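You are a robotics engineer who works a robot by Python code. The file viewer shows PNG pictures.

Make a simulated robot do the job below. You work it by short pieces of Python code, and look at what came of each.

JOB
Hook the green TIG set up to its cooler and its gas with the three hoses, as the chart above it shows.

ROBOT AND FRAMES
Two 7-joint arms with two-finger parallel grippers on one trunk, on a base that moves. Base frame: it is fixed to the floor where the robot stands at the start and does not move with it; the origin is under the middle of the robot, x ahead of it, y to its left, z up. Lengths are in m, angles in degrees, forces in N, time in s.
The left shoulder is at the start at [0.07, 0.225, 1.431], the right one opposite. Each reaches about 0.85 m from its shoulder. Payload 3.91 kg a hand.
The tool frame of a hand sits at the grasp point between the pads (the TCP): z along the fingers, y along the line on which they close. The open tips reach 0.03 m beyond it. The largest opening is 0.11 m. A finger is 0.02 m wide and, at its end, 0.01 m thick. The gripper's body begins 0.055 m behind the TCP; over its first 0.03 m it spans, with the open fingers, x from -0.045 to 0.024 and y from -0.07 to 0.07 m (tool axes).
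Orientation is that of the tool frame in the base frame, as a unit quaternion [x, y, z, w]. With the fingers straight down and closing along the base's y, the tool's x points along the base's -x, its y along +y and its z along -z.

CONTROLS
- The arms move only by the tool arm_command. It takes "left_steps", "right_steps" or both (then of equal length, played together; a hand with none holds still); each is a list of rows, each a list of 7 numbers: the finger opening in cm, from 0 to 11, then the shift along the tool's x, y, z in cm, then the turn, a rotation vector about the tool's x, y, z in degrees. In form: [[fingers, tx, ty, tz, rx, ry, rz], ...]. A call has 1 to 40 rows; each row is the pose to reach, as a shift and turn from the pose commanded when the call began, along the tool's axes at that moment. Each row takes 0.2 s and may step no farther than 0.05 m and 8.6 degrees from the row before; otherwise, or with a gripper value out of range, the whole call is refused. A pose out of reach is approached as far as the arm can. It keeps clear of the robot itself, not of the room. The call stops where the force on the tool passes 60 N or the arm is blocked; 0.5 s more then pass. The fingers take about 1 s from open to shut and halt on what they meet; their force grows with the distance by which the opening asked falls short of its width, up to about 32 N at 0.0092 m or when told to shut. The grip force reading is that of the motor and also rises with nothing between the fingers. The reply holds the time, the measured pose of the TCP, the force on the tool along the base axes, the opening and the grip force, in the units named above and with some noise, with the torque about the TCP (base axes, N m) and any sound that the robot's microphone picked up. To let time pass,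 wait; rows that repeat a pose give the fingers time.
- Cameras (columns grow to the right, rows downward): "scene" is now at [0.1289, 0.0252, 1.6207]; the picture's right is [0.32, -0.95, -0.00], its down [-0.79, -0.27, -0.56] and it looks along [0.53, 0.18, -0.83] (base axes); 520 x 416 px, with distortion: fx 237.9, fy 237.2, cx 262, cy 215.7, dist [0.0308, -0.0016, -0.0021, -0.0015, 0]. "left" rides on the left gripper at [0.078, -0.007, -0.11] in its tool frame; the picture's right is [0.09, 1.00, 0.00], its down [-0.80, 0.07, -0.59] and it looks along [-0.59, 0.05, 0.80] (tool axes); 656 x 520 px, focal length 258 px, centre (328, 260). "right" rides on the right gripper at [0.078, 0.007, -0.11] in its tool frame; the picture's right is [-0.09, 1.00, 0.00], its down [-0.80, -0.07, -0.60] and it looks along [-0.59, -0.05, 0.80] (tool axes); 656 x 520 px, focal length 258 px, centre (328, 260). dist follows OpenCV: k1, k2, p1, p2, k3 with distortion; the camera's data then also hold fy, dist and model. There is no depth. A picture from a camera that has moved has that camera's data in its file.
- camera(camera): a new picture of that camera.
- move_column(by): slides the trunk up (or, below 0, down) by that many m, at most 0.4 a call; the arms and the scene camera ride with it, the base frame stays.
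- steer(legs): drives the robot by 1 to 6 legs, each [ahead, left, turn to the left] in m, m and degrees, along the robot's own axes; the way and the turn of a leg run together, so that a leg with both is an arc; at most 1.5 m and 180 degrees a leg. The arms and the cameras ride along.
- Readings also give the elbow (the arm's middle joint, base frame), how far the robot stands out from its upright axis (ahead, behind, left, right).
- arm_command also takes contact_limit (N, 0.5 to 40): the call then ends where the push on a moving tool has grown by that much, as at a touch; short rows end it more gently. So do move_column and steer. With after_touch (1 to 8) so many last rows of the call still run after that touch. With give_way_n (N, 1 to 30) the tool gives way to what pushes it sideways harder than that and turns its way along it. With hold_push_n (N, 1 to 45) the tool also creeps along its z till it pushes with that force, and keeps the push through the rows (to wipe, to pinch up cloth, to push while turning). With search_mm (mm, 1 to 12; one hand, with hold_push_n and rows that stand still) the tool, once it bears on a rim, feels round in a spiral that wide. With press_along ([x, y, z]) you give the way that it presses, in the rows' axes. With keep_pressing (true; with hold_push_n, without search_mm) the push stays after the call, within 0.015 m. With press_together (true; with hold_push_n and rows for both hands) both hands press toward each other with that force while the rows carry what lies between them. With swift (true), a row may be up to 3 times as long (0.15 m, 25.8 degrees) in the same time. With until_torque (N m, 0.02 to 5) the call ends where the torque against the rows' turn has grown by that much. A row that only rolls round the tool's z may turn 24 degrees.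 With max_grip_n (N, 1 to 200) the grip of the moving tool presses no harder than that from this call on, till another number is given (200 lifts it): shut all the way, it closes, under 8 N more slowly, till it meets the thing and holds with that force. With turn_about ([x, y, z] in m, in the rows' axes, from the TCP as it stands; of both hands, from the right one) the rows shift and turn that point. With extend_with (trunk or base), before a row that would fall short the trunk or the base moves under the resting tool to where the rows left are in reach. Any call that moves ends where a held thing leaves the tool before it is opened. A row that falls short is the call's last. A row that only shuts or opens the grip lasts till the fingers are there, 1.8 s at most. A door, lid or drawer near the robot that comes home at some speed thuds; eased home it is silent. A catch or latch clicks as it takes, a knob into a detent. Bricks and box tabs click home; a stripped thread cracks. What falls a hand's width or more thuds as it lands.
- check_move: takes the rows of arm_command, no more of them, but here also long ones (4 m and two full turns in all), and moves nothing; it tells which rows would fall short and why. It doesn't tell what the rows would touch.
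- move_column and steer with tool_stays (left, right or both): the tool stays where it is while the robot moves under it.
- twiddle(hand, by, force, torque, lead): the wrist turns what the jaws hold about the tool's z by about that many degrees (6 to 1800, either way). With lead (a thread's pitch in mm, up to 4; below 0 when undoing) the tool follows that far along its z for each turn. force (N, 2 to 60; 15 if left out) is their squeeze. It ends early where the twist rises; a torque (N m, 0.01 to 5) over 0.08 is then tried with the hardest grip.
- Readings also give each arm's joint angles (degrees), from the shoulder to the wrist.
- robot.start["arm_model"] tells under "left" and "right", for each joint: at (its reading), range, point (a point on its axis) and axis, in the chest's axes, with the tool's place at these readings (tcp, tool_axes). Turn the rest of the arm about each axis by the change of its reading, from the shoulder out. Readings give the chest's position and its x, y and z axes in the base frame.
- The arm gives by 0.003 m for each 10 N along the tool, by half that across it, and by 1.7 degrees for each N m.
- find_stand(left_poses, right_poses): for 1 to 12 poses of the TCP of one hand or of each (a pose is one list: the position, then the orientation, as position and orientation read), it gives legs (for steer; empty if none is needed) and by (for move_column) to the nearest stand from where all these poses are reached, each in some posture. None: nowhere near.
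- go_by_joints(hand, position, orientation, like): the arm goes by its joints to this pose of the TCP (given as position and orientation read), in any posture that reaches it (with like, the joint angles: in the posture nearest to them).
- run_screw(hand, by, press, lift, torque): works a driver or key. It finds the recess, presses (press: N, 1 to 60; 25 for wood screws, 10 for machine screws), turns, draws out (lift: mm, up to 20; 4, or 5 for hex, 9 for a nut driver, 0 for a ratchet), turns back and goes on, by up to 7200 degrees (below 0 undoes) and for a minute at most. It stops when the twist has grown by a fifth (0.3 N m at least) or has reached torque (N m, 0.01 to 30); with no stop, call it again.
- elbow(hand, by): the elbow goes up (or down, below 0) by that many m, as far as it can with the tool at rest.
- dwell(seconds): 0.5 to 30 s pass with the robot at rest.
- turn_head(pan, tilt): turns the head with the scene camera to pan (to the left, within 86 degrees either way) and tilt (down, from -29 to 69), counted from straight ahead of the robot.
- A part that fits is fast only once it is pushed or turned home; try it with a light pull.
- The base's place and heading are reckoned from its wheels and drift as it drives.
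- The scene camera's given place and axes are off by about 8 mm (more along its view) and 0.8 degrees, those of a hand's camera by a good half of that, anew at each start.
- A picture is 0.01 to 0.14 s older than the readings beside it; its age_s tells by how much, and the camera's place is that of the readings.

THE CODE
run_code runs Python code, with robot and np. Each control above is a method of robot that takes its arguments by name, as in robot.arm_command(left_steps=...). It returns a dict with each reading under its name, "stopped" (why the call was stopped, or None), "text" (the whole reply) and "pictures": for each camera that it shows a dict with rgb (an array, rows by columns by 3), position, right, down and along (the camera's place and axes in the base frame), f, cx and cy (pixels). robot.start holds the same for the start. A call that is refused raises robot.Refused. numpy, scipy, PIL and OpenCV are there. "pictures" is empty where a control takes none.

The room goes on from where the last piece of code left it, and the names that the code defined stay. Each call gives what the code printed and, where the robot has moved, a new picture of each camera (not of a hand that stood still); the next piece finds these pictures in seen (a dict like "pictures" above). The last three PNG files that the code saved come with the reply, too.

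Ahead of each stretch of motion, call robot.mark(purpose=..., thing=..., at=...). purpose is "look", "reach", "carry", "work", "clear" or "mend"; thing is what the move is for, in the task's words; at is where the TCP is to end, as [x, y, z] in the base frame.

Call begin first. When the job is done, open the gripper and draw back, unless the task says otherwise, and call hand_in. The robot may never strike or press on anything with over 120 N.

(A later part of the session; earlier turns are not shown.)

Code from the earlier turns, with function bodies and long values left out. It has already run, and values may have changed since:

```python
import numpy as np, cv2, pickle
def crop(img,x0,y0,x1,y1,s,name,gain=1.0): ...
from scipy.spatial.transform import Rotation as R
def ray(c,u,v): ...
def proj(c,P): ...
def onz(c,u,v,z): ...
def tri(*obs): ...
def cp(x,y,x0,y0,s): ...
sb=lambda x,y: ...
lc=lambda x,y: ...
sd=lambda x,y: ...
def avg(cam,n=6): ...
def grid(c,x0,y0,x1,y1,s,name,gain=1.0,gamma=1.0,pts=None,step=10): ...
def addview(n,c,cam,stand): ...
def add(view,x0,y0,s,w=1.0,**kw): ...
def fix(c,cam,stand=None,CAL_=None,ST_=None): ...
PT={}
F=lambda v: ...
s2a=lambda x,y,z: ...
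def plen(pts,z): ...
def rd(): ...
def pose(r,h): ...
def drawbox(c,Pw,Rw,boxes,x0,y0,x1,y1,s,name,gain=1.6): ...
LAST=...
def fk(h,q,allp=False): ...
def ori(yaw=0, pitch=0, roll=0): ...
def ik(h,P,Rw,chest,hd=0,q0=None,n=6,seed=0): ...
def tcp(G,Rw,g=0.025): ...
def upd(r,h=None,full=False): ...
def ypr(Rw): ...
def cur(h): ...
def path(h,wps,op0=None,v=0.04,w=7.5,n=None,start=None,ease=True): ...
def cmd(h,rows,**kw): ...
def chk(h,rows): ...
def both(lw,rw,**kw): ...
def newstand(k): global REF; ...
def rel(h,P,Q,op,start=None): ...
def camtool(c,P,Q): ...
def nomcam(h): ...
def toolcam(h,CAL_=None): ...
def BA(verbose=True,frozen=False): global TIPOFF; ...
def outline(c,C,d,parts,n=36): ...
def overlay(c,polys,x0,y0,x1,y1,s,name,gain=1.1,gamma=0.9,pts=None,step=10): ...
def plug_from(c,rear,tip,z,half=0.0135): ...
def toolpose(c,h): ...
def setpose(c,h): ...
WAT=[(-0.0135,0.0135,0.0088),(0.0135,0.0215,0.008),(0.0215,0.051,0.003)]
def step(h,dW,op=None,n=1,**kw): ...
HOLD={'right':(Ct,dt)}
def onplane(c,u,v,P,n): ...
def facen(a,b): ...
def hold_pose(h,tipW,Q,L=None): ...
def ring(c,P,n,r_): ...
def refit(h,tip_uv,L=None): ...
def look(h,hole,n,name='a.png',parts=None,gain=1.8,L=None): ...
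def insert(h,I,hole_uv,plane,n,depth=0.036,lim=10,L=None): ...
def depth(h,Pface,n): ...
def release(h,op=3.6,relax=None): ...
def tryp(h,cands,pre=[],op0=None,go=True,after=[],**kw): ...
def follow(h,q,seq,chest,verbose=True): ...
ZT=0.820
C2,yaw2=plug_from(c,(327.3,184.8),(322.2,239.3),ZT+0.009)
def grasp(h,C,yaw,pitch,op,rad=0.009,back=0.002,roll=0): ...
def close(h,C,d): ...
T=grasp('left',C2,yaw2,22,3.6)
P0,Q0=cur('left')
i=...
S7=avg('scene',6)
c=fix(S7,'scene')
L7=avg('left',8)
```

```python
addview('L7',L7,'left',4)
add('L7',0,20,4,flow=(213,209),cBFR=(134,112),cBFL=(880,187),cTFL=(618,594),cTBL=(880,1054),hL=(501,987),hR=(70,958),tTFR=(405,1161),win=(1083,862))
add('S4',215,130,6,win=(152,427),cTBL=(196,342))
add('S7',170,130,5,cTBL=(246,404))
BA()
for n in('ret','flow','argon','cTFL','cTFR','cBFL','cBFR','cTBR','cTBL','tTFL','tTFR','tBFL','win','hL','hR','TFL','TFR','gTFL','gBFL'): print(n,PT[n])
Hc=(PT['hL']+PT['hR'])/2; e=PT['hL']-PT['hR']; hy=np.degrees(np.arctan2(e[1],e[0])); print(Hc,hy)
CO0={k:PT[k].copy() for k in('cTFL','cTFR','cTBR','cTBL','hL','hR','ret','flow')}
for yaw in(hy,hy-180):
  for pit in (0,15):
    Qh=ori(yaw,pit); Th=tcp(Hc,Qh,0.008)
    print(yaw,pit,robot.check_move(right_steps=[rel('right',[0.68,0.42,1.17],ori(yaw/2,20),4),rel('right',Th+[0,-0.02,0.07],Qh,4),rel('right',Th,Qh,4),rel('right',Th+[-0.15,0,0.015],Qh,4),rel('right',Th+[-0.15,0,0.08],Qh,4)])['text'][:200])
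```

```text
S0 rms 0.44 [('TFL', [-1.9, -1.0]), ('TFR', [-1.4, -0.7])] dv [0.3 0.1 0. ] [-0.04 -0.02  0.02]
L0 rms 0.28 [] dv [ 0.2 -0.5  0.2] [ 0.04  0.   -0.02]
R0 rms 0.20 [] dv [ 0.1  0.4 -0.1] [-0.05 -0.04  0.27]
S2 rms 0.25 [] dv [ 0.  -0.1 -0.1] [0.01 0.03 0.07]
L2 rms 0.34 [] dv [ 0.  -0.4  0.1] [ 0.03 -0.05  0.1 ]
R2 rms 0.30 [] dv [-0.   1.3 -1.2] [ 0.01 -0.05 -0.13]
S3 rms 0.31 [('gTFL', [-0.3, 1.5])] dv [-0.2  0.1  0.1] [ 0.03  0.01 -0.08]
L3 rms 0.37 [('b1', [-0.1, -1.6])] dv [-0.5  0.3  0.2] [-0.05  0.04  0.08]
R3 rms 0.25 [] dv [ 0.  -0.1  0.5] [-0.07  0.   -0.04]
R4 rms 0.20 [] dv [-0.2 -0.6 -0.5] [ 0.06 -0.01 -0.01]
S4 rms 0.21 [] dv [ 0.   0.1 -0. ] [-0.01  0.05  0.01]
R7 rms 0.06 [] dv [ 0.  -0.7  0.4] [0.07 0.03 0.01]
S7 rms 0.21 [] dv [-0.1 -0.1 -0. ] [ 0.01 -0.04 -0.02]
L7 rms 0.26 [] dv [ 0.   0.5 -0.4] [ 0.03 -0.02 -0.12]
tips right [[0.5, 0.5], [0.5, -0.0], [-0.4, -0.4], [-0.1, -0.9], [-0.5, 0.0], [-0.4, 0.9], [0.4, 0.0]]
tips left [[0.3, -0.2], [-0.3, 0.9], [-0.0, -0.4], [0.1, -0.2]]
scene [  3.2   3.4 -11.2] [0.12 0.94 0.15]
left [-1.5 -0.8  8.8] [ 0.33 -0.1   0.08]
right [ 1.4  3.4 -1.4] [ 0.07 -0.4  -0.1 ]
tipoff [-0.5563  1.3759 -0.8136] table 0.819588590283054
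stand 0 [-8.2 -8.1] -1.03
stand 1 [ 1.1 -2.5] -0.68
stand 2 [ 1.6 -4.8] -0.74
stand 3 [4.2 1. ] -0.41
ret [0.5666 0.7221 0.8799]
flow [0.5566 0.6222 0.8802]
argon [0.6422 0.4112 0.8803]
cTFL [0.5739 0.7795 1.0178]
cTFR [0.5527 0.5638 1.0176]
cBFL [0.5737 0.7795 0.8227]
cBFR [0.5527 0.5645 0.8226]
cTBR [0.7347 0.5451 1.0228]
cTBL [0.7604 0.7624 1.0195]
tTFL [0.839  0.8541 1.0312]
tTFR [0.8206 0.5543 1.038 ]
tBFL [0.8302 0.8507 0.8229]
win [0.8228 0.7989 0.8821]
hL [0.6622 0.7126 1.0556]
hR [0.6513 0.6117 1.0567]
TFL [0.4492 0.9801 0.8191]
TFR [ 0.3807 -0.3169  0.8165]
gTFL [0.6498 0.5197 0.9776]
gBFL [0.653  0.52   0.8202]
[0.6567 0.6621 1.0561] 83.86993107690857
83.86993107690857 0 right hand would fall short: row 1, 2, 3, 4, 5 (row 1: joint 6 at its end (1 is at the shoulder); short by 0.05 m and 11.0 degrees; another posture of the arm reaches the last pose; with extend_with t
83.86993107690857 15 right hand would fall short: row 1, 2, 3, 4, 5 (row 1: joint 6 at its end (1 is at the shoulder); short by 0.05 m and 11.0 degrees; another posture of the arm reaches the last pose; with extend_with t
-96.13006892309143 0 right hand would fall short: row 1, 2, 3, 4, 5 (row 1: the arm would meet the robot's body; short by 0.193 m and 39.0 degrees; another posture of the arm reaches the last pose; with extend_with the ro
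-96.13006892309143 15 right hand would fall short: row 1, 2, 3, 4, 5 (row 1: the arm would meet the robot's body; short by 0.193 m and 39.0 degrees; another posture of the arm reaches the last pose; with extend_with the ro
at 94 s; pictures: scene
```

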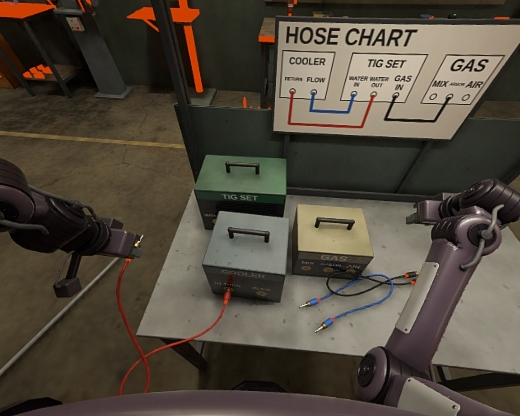

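```python
ch=np.array(LAST['chest position'])
for yaw in (hy,hy-180):
    Qh=ori(yaw,0); Th=tcp(Hc,Qh,0.008)
    sq=[(np.array([0.66,0.50,1.17]),Qh),(Th,Qh),(Th+[-0.15,0,0.015],Qh),(np.array([0.60,0.35,1.12]),ori(yaw*0.3-20,10)),(np.array([0.63,0.15,0.85]),ori(-70,22)),(np.array([0.58,0.42,0.905]),ori(-3,22)),(np.array([0.78,0.615,0.905]),ori(-3,22)),(np.array([0.5,0.40,0.85]),ori(125,22))]
    for q0 in ([100,35,-110,112,64,0,-105],[100,35,-110,112,-64,0,0],[100,35,-110,112,64,0,60]):
        print(yaw,q0);follow('right',np.array(q0,float),sq,ch)
```

```text
83.86993107690857 [100, 35, -110, 112, 64, 0, -105]
132.6 [  91.   -0. -147.   16.   84.  115. -171.] elbow [0.52 0.41 1.37]
120.2 [  77.  -19. -147.    2.   84.  115. -160.] elbow [0.49 0.5  1.3 ]
190.9 [  88.  -23. -147.   26.   84.  115. -143.] elbow [0.49 0.52 1.35]
206.4 [  79.   17. -147.    2.   84.  115. -118.] elbow [0.5  0.32 1.3 ]
273.9 [  62.   33. -147.    2.   84.  115.  -55.] elbow [0.44 0.24 1.24]
296.6 [  63.   13. -147.    2.   84.  106. -113.] elbow [0.47 0.34 1.23]
294.8 [  74.   -8. -147.    2.   84.  115.  -86.] elbow [0.5  0.45 1.28]
349.5 [  53.   -4. -147.    2.   84.  115. -172.] elbow [0.45 0.43 1.18]
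83.86993107690857 [100, 35, -110, 112, -64, 0, 0]
0.0 [ 122.   22. -124.   94.  -67.   28.   74.] elbow [0.46 0.3  1.51]
0.0 [ 102.   -4. -119.   72.  -65.   21.   83.] elbow [0.51 0.43 1.43]
0.0 [ 110.    2. -114.  107.  -62.   12.  110.] elbow [0.5  0.4  1.47]
0.0 [ 113.   62. -117.  117.  -73.   -0.  138.] elbow [0.36 0.14 1.43]
0.0 [ 41.  54. -68.  67. -53. -37. 160.] elbow [0.35 0.16 1.24]
0.0 [ 30.  53. -64. 107. -49. -51. 116.] elbow [0.33 0.17 1.21]
0.0 [ 48.   0. -54.  45. -38. -55.  86.] elbow [0.45 0.41 1.18]
0.0 [ 52.  53. -92.  89. -58.   1.  -5.] elbow [0.37 0.17 1.25]
83.86993107690857 [100, 35, -110, 112, 64, 0, 60]
0.0 [ 123.   22. -126.   94.  -65.   29.   75.] elbow [0.46 0.3  1.52]
0.0 [ 102.   -4. -119.   72.  -65.   21.   83.] elbow [0.51 0.43 1.43]
0.0 [ 110.    2. -114.  107.  -62.   12.  110.] elbow [0.5  0.4  1.47]
0.0 [ 113.   62. -117.  117.  -73.   -0.  138.] elbow [0.36 0.14 1.43]
0.0 [ 41.  54. -68.  67. -53. -37. 160.] elbow [0.35 0.16 1.24]
0.0 [ 30.  53. -64. 107. -49. -51. 116.] elbow [0.33 0.17 1.21]
0.0 [ 48.   0. -54.  45. -38. -55.  86.] elbow [0.45 0.41 1.18]
0.0 [ 52.  53. -92.  89. -58.   1.  -5.] elbow [0.37 0.17 1.25]
-96.13006892309143 [100, 35, -110, 112, 64, 0, -105]
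0.0 [ 124.   21. -127.   94.  -64.   30. -104.] elbow [0.46 0.3  1.52]
0.0 [ 103.   -4. -120.   72.  -64.   22.  -96.] elbow [0.51 0.43 1.43]
0.0 [ 110.    2. -115.  107.  -61.   13.  -70.] elbow [0.5  0.4  1.47]
0.0 [ 127.   47. -136.  116.  -68.    6. -160.] elbow [0.4  0.18 1.49]
0.0 [  77.   49. -129.   70.  -43.  -15. -172.] elbow [0.42 0.18 1.31]
59.1 [  97.   15. -147.  110.  -44.  -33. -172.] elbow [0.51 0.33 1.39]
62.7 [  92.  -13. -147.   62.  -37.   -0. -172.] elbow [0.51 0.47 1.37]
365.2 [  90.  -23. -147.  144.  -84.  -64. -172.] elbow [0.49 0.52 1.36]
-96.13006892309143 [100, 35, -110, 112, -64, 0, 0]
0.0 [ 123.   22. -126.   94.  -65.   29. -105.] elbow [0.46 0.3  1.52]
0.0 [ 103.   -4. -120.   72.  -64.   22.  -96.] elbow [0.51 0.43 1.43]
0.0 [ 110.    2. -115.  107.  -61.   13.  -70.] elbow [0.5  0.4  1.47]
0.0 [ 127.   47. -136.  116.  -68.    6. -160.] elbow [0.4  0.18 1.49]
0.0 [  77.   49. -129.   70.  -43.  -15. -172.] elbow [0.42 0.18 1.31]
59.1 [  97.   15. -147.  110.  -44.  -33. -172.] elbow [0.51 0.33 1.39]
62.7 [  92.  -13. -147.   62.  -37.   -0. -172.] elbow [0.51 0.47 1.37]
365.2 [  90.  -23. -147.  144.  -84.  -64. -172.] elbow [0.49 0.52 1.36]
-96.13006892309143 [100, 35, -110, 112, 64, 0, 60]
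132.5 [  91.   -0. -147.   16.   84.  115.    9.] elbow [0.52 0.41 1.37]
120.2 [  77.  -19. -147.    2.   84.  115.   20.] elbow [0.49 0.5  1.3 ]
190.9 [  88.  -23. -147.   26.   84.  115.   37.] elbow [0.49 0.52 1.35]
210.5 [  78.   16. -147.    2.   84.  115.  -62.] elbow [0.5  0.32 1.3 ]
273.9 [  62.   33. -147.    2.   84.  115.  -55.] elbow [0.44 0.24 1.24]
296.6 [  63.   13. -147.    2.   84.  106. -113.] elbow [0.47 0.34 1.23]
294.8 [  74.   -8. -147.    2.   84.  115.  -86.] elbow [0.5  0.45 1.28]
349.5 [  53.   -4. -147.    2.   84.  115. -172.] elbow [0.45 0.43 1.18]
at 94 s; pictures: none, as the robot has not moved
```

```python
Qh=ori(hy,0); Th=tcp(Hc,Qh,0.008)
qa=np.array(LAST['right_joint angles'])
for Pj in ([0.64,0.50,1.20],[0.62,0.30,1.22]):
    qb=follow('right',np.array([118,25,-122,94,-67,25,74.]),[(np.array(Pj),Qh)],ch)[0]
    for u in np.linspace(0,1,7):
        P,M,pts=fk('right',qa+(qb-qa)*u,True); print(np.round(P+ch,2),'wrist',np.round(pts[5]+ch,2),'elbow',np.round(pts[3]+ch,2))
```

```text
0.0 [ 128.   24. -125.   99.  -67.   31.   77.] elbow [0.45 0.29 1.54]
[0.68 0.22 1.11] wrist [0.59 0.23 1.27] elbow [0.33 0.4  1.09]
[0.82 0.37 1.35] wrist [0.64 0.38 1.42] elbow [0.41 0.39 1.14]
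[0.78 0.61 1.53] wrist [0.6  0.54 1.51] elbow [0.47 0.37 1.21]
[0.65 0.81 1.52] wrist [0.55 0.65 1.49] elbow [0.51 0.36 1.3 ]
[0.6  0.84 1.35] wrist [0.55 0.68 1.43] elbow [0.51 0.34 1.39]
[0.62 0.71 1.22] wrist [0.59 0.62 1.38] elbow [0.49 0.31 1.47]
[0.64 0.5  1.2 ] wrist [0.64 0.5  1.39] elbow [0.45 0.29 1.54]
0.0 [ 139.   51. -137.  102.  -79.   27.   48.] elbow [0.36 0.17 1.52]
[0.68 0.22 1.11] wrist [0.59 0.23 1.27] elbow [0.33 0.4  1.09]
[0.82 0.37 1.38] wrist [0.64 0.38 1.44] elbow [0.42 0.36 1.15]
[0.78 0.59 1.53] wrist [0.6  0.52 1.5 ] elbow [0.48 0.33 1.23]
[0.71 0.73 1.47] wrist [0.58 0.59 1.48] elbow [0.5  0.29 1.33]
[0.71 0.68 1.32] wrist [0.6  0.56 1.43] elbow [0.48 0.25 1.42]
[0.71 0.49 1.23] wrist [0.63 0.45 1.41] elbow [0.43 0.21 1.48]
[0.62 0.3  1.22] wrist [0.62 0.3  1.41] elbow [0.36 0.17 1.52]
at 94 s; pictures: none, as the robot has not moved
```

```python
robot.mark(purpose="reach",thing="cooler",at=Th.tolist())
Pj=np.array([0.645,0.58,1.17])
qb=follow('right',np.array([118,25,-122,94,-67,25,74.]),[(Pj,Qh)],ch)[0]
try:
    r=robot.go_by_joints(hand='right',position=Pj.tolist(),orientation=Qh.as_quat().tolist(),like=qb.tolist());upd(r,'right')
    R12=avg('right',4);c=fix(R12,'right')
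    grid(R12,150,60,520,320,3,'a.png',1.1,0.9,step=20,pts=proj(c,np.array([PT[k] for k in('hL','hR','cTFL','cTFR','cTBR','cTBL')])))
except robot.Refused as e: print('refused',e)
```

```text
0.0 [ 122.   11. -122.   91.  -64.   30.   84.] elbow [0.48 0.35 1.52]
right t 99.3 P [0.6454, 0.5806, 1.1703] ypr [83.7 -0.3  0.1] F [-0.4, 0.0, -0.5] T [-0.02, -0.04, 0.02] open 0.0355 grip 0.0 q [120.0, 12.0, -118.4, 91.1, -68.0, 28.7, 83.0] elb [0.4782, 0.3484, 1.5086]
base [0.1497, 0.6206, -0.7] chest z 1.3708 stopped None
at 99 s; pictures: scene, right, a.png
```

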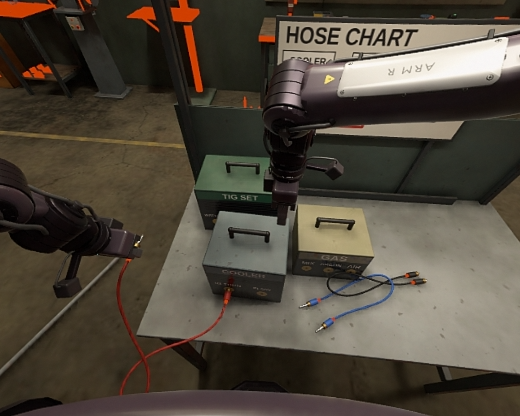

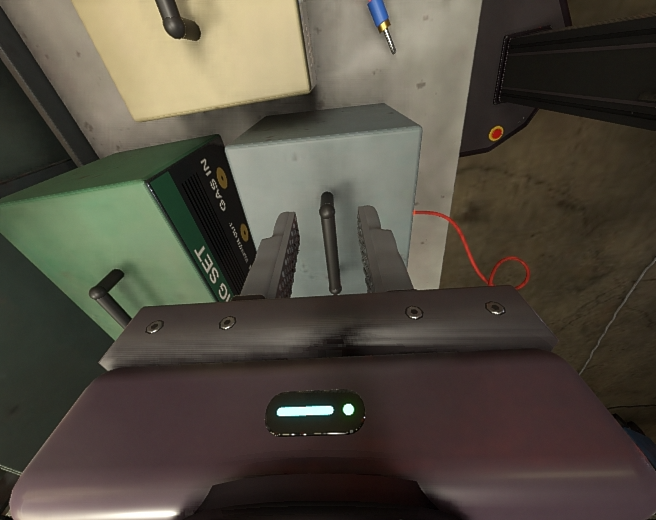

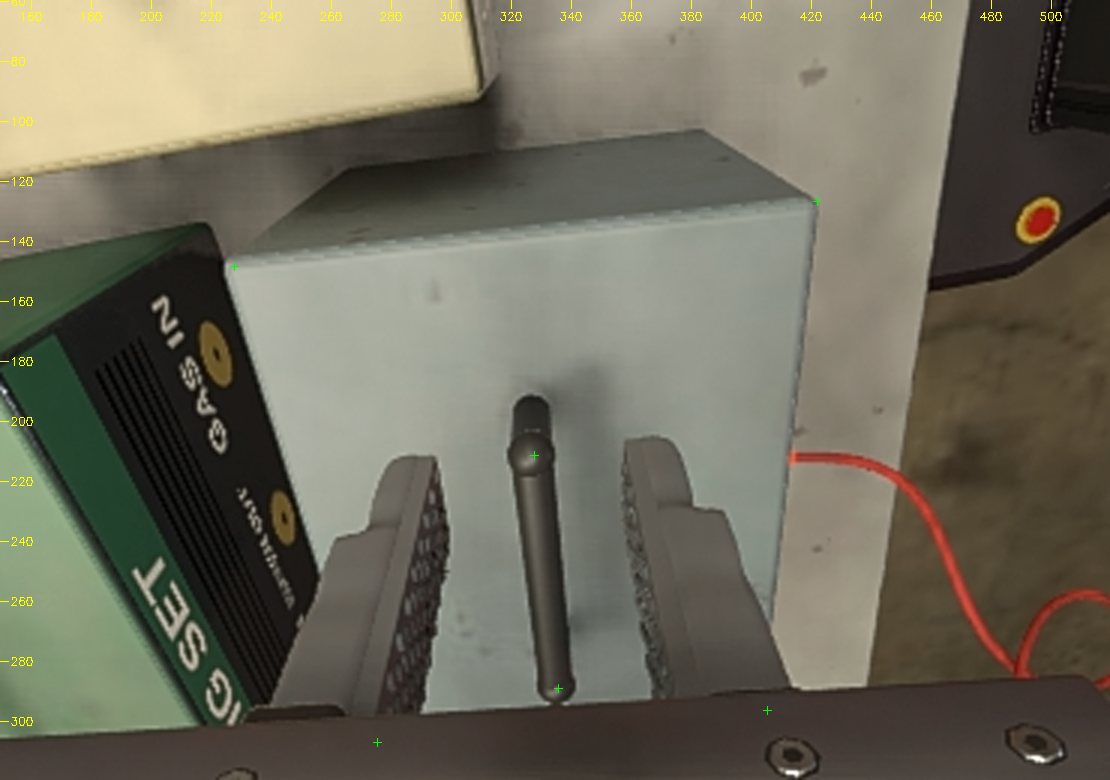

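```python
addview('R12',R12,'right',4)
add('R12',150,60,3,hR=(531,454),hL=(556,687),cTFR=(815,202),cTBR=(224,263),cBFR=(702,129),gasin=(216,354),wout=(283,518),s1=(813,76),tBFR=(208,224),gTFL=(480,98))
BA(verbose=False)
Hc=(PT['hL']+PT['hR'])/2; e=PT['hL']-PT['hR']; hy=np.degrees(np.arctan2(e[1],e[0])); print(Hc,hy)
CO0={k:PT[k].copy() for k in('cTFL','cTFR','cTBR','cTBL','hL','hR','ret','flow')};print(CO0)
Qh=ori(hy,0); Th=Hc+[0,0,0.001]; setpose(R12,'right')
i=tryp('right',[[(Th+[0,-0.008,0.05],Qh,4.0),(Th,Qh,4.0)]],after=[(Th+[-0.15,0,0.02],Qh,0)],v=0.03)
if i is not None and np.linalg.norm(np.array(LAST['right_position'])-Th)<0.005:
    cmd('right',[[0,0,0,0,0,0,0]])
    robot.mark(purpose="carry",thing="cooler",at=(Th+[-0.15,0.003,0]).tolist())
    step('right',[0,0,0.022],n=6)
```

```text
[0.6572 0.6624 1.0563] 83.8927106657532
{'cTFL': array([0.5746, 0.7795, 1.0176]), 'cTFR': array([0.5533, 0.5646, 1.0182]), 'cTBR': array([0.7372, 0.5449, 1.0215]), 'cTBL': array([0.7609, 0.7625, 1.0197]), 'hL': array([0.6625, 0.7127, 1.0557]), 'hR': array([0.6518, 0.612 , 1.0568]), 'ret': array([0.5676, 0.7221, 0.8797]), 'flow': array([0.5576, 0.6221, 0.88  ])}
0 6 every row is in reach
right t 100.9 P [0.6573, 0.6624, 1.0584] ypr [84.2  0.1 -0.1] F [0.3, -0.1, 0.0] T [0.01, 0.01, -0.02] open 0.0395 grip 0.1 q [104.6, -4.4, -122.3, 74.1, -60.9, 22.5, 85.5] elb [0.5069, 0.4296, 1.4356]
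base [0.1497, 0.6206, -0.7] chest z 1.3733 stopped None right joints allow a turn about the tool's z of: [100.0, -280.0]
right t 102.2 P [0.6576, 0.6625, 1.0588] ypr [84.2 -0.   0. ] F [0.8, 0.2, -0.4] T [-0.06, 0.0, -0.02] open 0.0138 grip 32.1 q [104.6, -4.5, -122.4, 73.9, -61.0, 22.7, 85.4] elb [0.5057, 0.4313, 1.4368]
base [0.1497, 0.6206, -0.7] chest z 1.3733 stopped None right joints allow a turn about the tool's z of: [100.0, -280.0]
right t 104.0 P [0.6572, 0.6607, 1.07] ypr [84.2  0.2  0.1] F [1.1, -2.8, -2.3] T [0.14, -0.04, 0.05] open 0.0138 grip 32.0 q [105.5, -4.0, -121.3, 74.4, -62.0, 23.1, 85.2] elb [0.5068, 0.4292, 1.4428]
base [0.1497, 0.6206, -0.7] chest z 1.3731 stopped stopped in row 6 (right hand): the force on the tool passed its limit at 80 N (the readings are from after the stop); the commanded pose is now the measured one right joints allow a turn about the tool's z of: [100.0, -280.0] stops so far: 1, the hardest at 80 N stopped in row 6 (right hand): the force on the tool passed its limit at 80 N (the readings are from after the stop); the commanded pose is now the measured one
at 104 s; hardest force stop 80 N; pictures: scene, right
```

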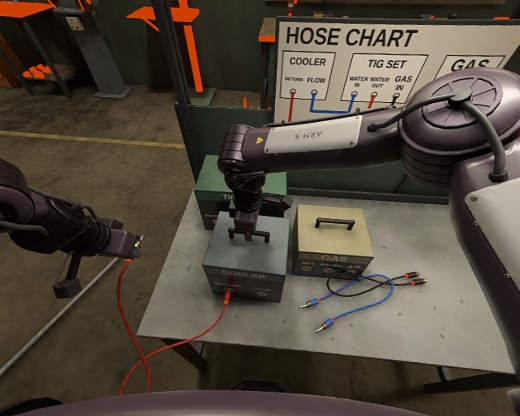

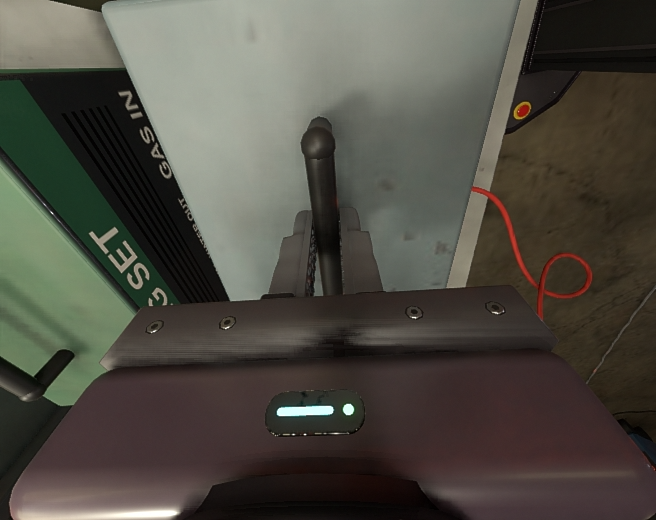

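```python
S8=avg('scene',10);R13=avg('right',6)
c=fix(S8,'scene')
grid(S8,185,200,305,320,8,'a.png',1.2,0.8,pts=proj(c,np.array([PT[k] for k in('cTFL','cTFR','cBFL','cBFR','cTBR','cTBL','ret','flow','hL','hR','s1','s2')])))
def shift(A,B,x0,y0,x1,y1):
    a=cv2.cvtColor(A['rgb'],cv2.COLOR_RGB2GRAY).astype(np.float32)[y0:y1,x0:x1];b=cv2.cvtColor(B['rgb'],cv2.COLOR_RGB2GRAY).astype(np.float32)[y0:y1,x0:x1]
    M=np.eye(2,3,dtype=np.float32);cv2.findTransformECC(a,b,M,cv2.MOTION_TRANSLATION,(3,100,1e-6),None,1);return M[:,2]
print('cooler front',shift(S7,S8,245,262,290,306),'cooler FL',shift(S7,S8,197,255,222,298),'gas',shift(S7,S8,290,235,345,275),'gas top',shift(S7,S8,305,200,375,235),'tig',shift(S7,S8,190,150,215,230))
c=fix(R13,'right')
grid(R13,80,0,560,320,2.5,'b.png',1.1,0.9,step=20,pts=proj(c,np.array([PT[k] for k in('hR','cTFR','cTBR')])))
```

```text
cooler front [0.1855 0.2409] cooler FL [0.5562 0.4585] gas [0.3442 0.4821] gas top [0.3119 0.3865] tig [0.2086 0.2803]
at 104 s; pictures: a.png, b.png
```

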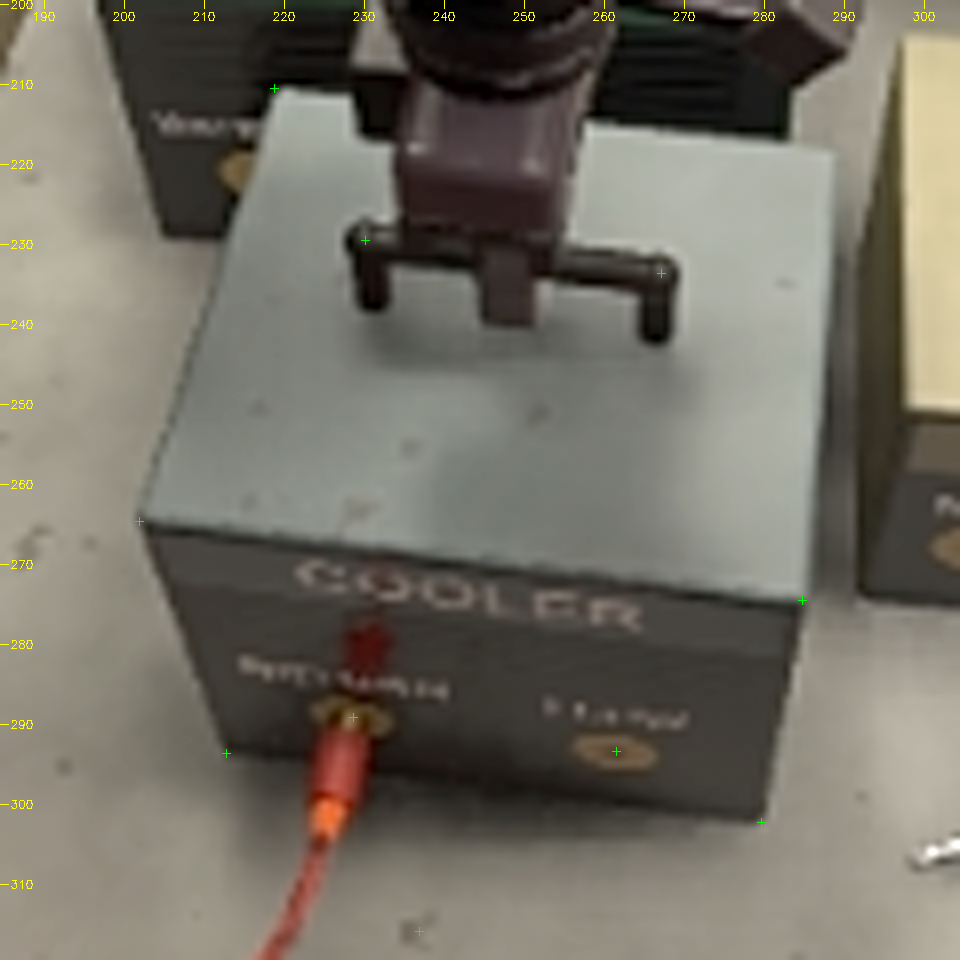

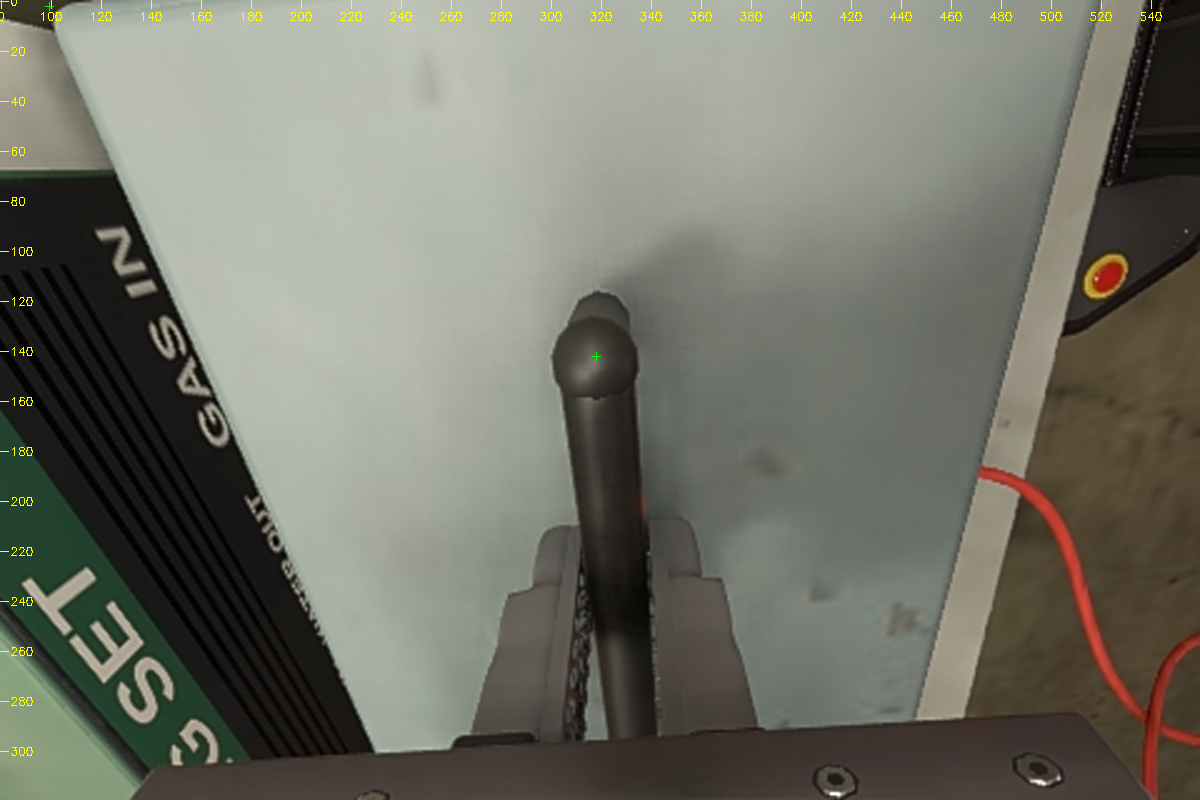

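```python
robot.mark(purpose="work",thing="cooler",at=(np.array(LAST['right_position'])+[-0.015,0,0]).tolist())
ux=R.from_euler('z',hy-90,degrees=True).apply([1,0,0]); Pa=np.array(LAST['right_position']); tot=0
for k in range(4):
    r=step('right',-ux*0.004,n=2); tot+=0.004
    Fx=np.array(r['right_wrist_force'])@ux
    print('asked',tot,'moved',(np.array(r['right_position'])-Pa)@ux,'F',Fx)
    if Fx>29 or r['stopped']: break
R14=avg('right',6);c=fix(R14,'right')
grid(R14,80,0,560,320,2.5,'b.png',1.1,0.9,step=20,pts=proj(c,np.array([PT[k] for k in('hR','cTFR','cTBR')])))
```

```text
right t 104.5 P [0.6572, 0.6607, 1.07] ypr [84.2  0.2  0.1] F [7.4, 0.0, -1.3] T [0.02, 0.02, 0.07] open 0.0138 grip 31.8 q [105.6, -3.7, -121.1, 75.0, -62.1, 22.8, 85.4] elb [0.5035, 0.4269, 1.4428]
base [0.1497, 0.6206, -0.7] chest z 1.3735 stopped None right joints allow a turn about the tool's z of: [100.0, -280.0] stops so far: 1, the hardest at 80 N
asked 0.004 moved 0.0 F 7.358000684799
right t 105.1 P [0.6571, 0.6607, 1.07] ypr [84.2  0.3 -0.3] F [14.5, 1.0, -2.2] T [-0.02, -0.1, 0.11] open 0.0138 grip 32.2 q [105.8, -3.3, -120.7, 76.0, -62.1, 22.1, 85.9] elb [0.5073, 0.4241, 1.4455]
base [0.1498, 0.6206, -0.7] chest z 1.3732 stopped None right joints allow a turn about the tool's z of: [100.0, -280.0] stops so far: 1, the hardest at 80 N
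asked 0.008 moved -9.943244168646202e-05 F 14.311313471522851
right t 105.7 P [0.657, 0.6607, 1.07] ypr [84.2  0.4 -0.7] F [23.2, 0.2, -2.9] T [0.02, -0.16, 0.18] open 0.0138 grip 32.2 q [106.0, -2.9, -120.4, 77.1, -62.1, 21.1, 86.6] elb [0.5064, 0.4243, 1.4476]
base [0.1499, 0.6206, -0.7] chest z 1.3733 stopped None right joints allow a turn about the tool's z of: [90.0, -280.0] stops so far: 1, the hardest at 80 N
asked 0.012 moved -0.00019886488337292403 F 23.047048356658582
right t 106.3 P [0.6569, 0.6607, 1.0699] ypr [84.1  0.3 -1.2] F [30.3, -0.7, -5.4] T [-0.02, -0.3, 0.22] open 0.0138 grip 31.5 q [106.2, -2.6, -120.1, 78.0, -62.1, 20.3, 87.2] elb [0.5057, 0.4224, 1.4473]
base [0.1499, 0.6206, -0.7] chest z 1.374 stopped None right joints allow a turn about the tool's z of: [90.0, -280.0] stops so far: 1, the hardest at 80 N
asked 0.016 moved -0.0002982973250593861 F 30.20250323211232
at 106 s; pictures: scene, left, b.png
```

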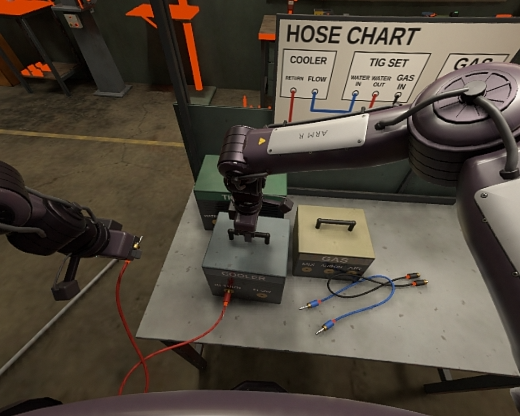

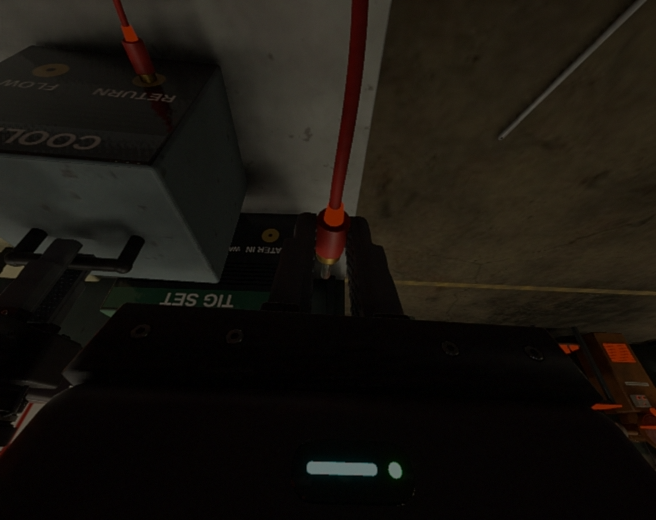

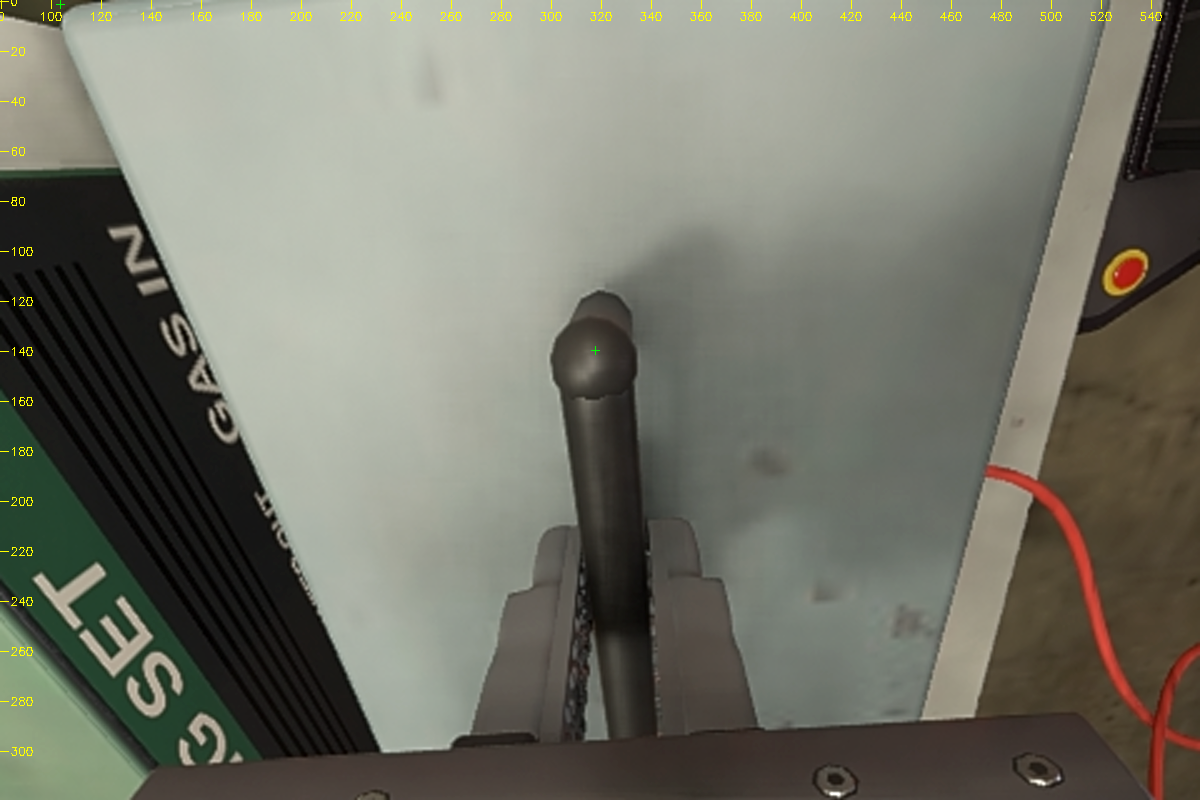

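```python
for k in range(3):
    r=step('right',-ux*0.0036,n=2); tot+=0.0036
    Fx=np.array(r['right_wrist_force'])@ux; mv=(np.array(r['right_position'])-Pa)@ux
    print('asked',tot,'moved',mv,'F',Fx)
    if Fx>46 or r['stopped'] or mv<-0.003: break
R14=avg('right',4);c=fix(R14,'right')
grid(R14,80,0,560,320,2.5,'b.png',1.1,0.9,step=20,pts=proj(c,np.array([PT[k] for k in('hR','cTFR','cTBR')])))
```

```text
right t 107.2 P [0.6542, 0.6625, 1.0684] ypr [84.   0.4 -1.8] F [33.5, -0.8, -4.0] T [-0.02, -0.47, 0.27] open 0.0138 grip 31.7 q [106.4, -2.1, -119.7, 79.5, -62.1, 19.1, 88.1] elb [0.502, 0.4171, 1.4487]
base [0.1498, 0.6206, -0.7] chest z 1.3732 stopped None right joints allow a turn about the tool's z of: [90.0, -280.0] stops so far: 1, the hardest at 80 N
asked 0.0196 moved -0.0031744762820225076 F 33.39498042338103
at 107 s; pictures: scene, b.png
```

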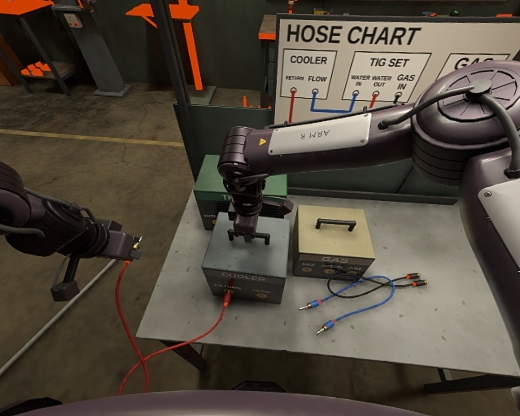

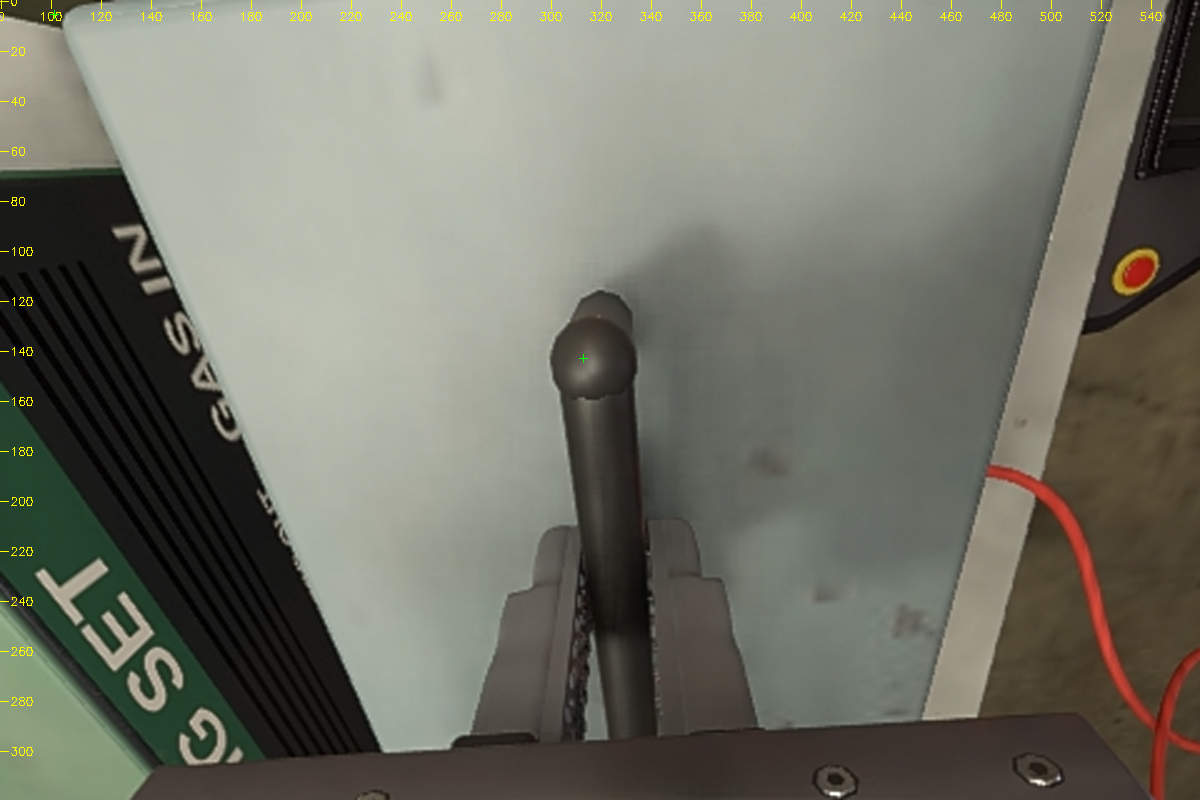

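```python
La=avg('left',4)
r=step('right',-ux*0.005,n=2); tot+=0.005
print('asked',tot,'moved',(np.array(r['right_position'])-Pa)@ux,'F',np.array(r['right_wrist_force'])@ux)
Lb=avg('left',4)
c=fix(Lb,'left')
grid(Lb,0,20,340,320,4,'a.png',2.5,0.7,step=20,pts=proj(c,np.array([PT[k] for k in('cTFL','cBFL','cBFR','cTBL','flow','hL','hR','win')])))
for nm,b in dict(flow=(25,55,80,90),bl=(225,160,270,200),tfl=(135,150,180,185),table=(280,110,320,160),win=(250,218,290,258)).items(): print(nm,shift(La,Lb,*b))
```

```text
right t 108.0 P [0.6487, 0.6627, 1.0712] ypr [84.   0.4 -1.9] F [33.5, -1.5, -0.4] T [-0.1, -0.47, 0.28] open 0.0138 grip 32.2 q [106.7, -1.8, -119.1, 80.7, -62.5, 18.6, 88.9] elb [0.5063, 0.4188, 1.4502]
base [0.1497, 0.6206, -0.7] chest z 1.373 stopped None right joints allow a turn about the tool's z of: [90.0, -280.0] stops so far: 1, the hardest at 80 N
asked 0.0246 moved -0.008664538689381614 F 33.46945382449204
flow [-1.5973 -1.9751]
bl [ 0.5823 -1.2697]
tfl [-2.4032 -4.9794]
table [0.2032 0.094 ]
win [0.296 0.108]
at 108 s; pictures: scene, right, a.png
```

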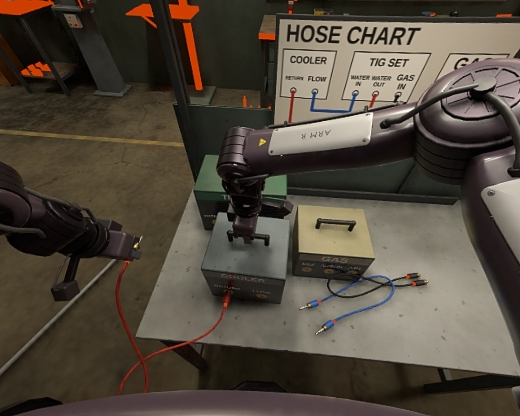

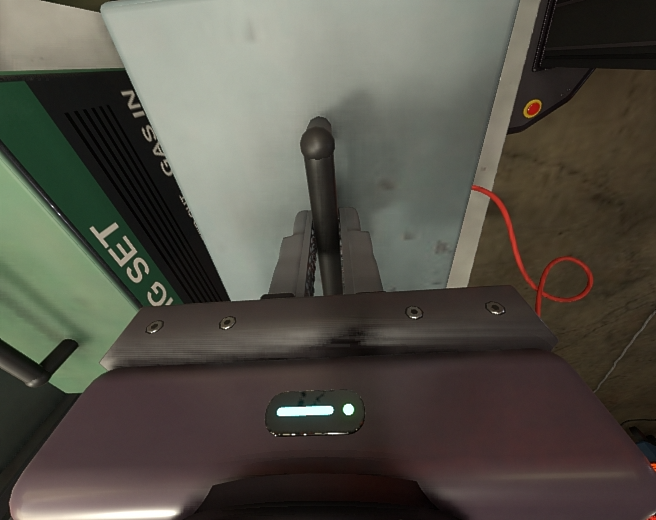

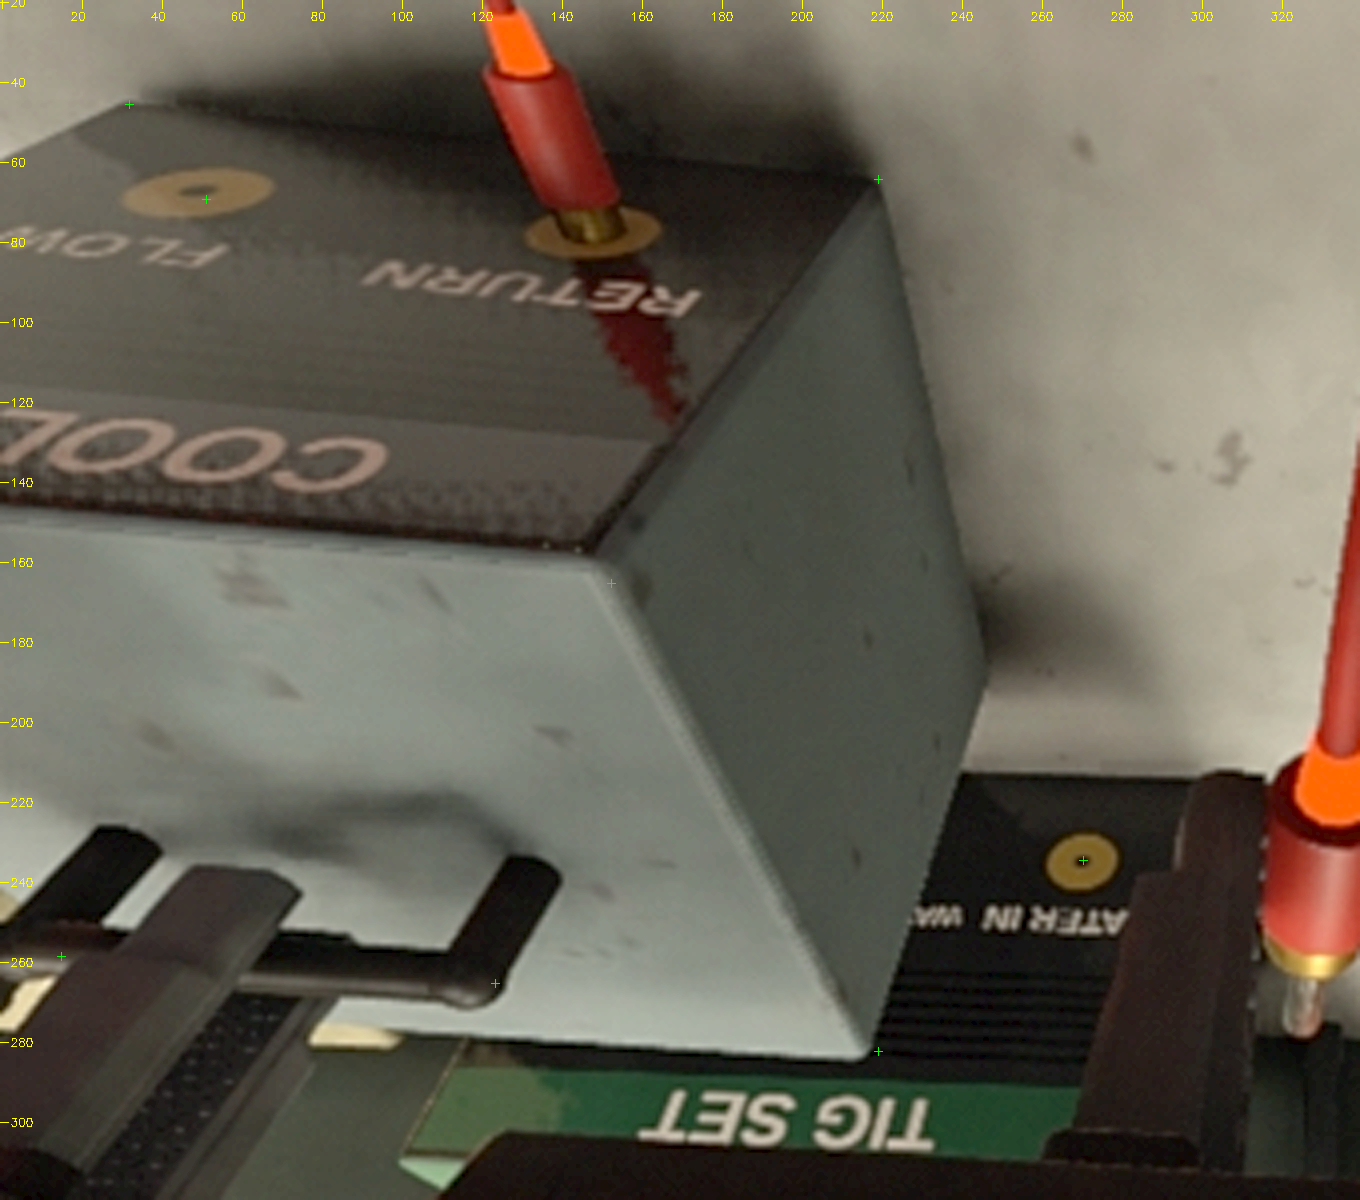

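```python
robot.mark(purpose="mend",thing="cooler",at=Th.tolist())
r=step('right',ux*tot,n=6)
P0,Q0=cur('right')
dz=Th[2]-P0[2]
rows=[[2.4,0,0,0,0,0,0],[2.4]+(Q0.inv().apply([0,0,dz*0.5])*100).tolist()+[0,0,0],[2.4]+(Q0.inv().apply([0,0,dz])*100).tolist()+[0,0,0]]
cmd('right',rows)
cmd('right',[[0,0,0,0,0,0,0]])
R15=avg('right',6);Pr,Qr=toolpose(R15,'right');print(Pr,ypr(Qr))
c=fix(R15,'right')
grid(R15,80,0,560,320,2.5,'b.png',1.1,0.9,step=20,pts=proj(c,np.array([PT[k] for k in('hR','cTFR','cTBR')])))
```

```text
right t 109.3 P [0.656, 0.6614, 1.0691] ypr [84.1  0.3 -0.6] F [6.1, -2.7, -2.7] T [0.01, -0.2, 0.05] open 0.0138 grip 32.0 q [105.3, -3.5, -120.5, 75.1, -62.6, 21.9, 85.4] elb [0.5064, 0.4244, 1.4397]
base [0.1493, 0.6206, -0.7] chest z 1.3723 stopped None right joints allow a turn about the tool's z of: [100.0, -280.0] stops so far: 1, the hardest at 80 N
right t 112.2 P [0.6546, 0.6613, 1.0544] ypr [84.2 -0.1  0.2] F [0.1, 0.2, -0.3] T [-0.01, -0.03, 0.01] open 0.0239 grip 0.0 q [103.6, -3.9, -121.2, 74.0, -62.1, 21.6, 84.8] elb [0.5101, 0.4284, 1.4339]
base [0.1496, 0.6206, -0.7] chest z 1.3724 stopped None right joints allow a turn about the tool's z of: [100.0, -280.0] stops so far: 1, the hardest at 80 N
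right t 113.0 P [0.6565, 0.6602, 1.056] ypr [84.  -0.   0.2] F [5.5, 0.2, 0.7] T [0.01, 0.01, 0.06] open 0.0138 grip 32.4 q [103.6, -4.0, -121.2, 73.7, -62.2, 21.7, 84.6] elb [0.5101, 0.4284, 1.4339]
base [0.1498, 0.6206, -0.7] chest z 1.3729 stopped None right joints allow a turn about the tool's z of: [100.0, -280.0] stops so far: 1, the hardest at 80 N
[0.6566 0.6609 1.0543] [84.1052  0.0088  0.1856]
at 113 s; pictures: scene, right, b.png
```

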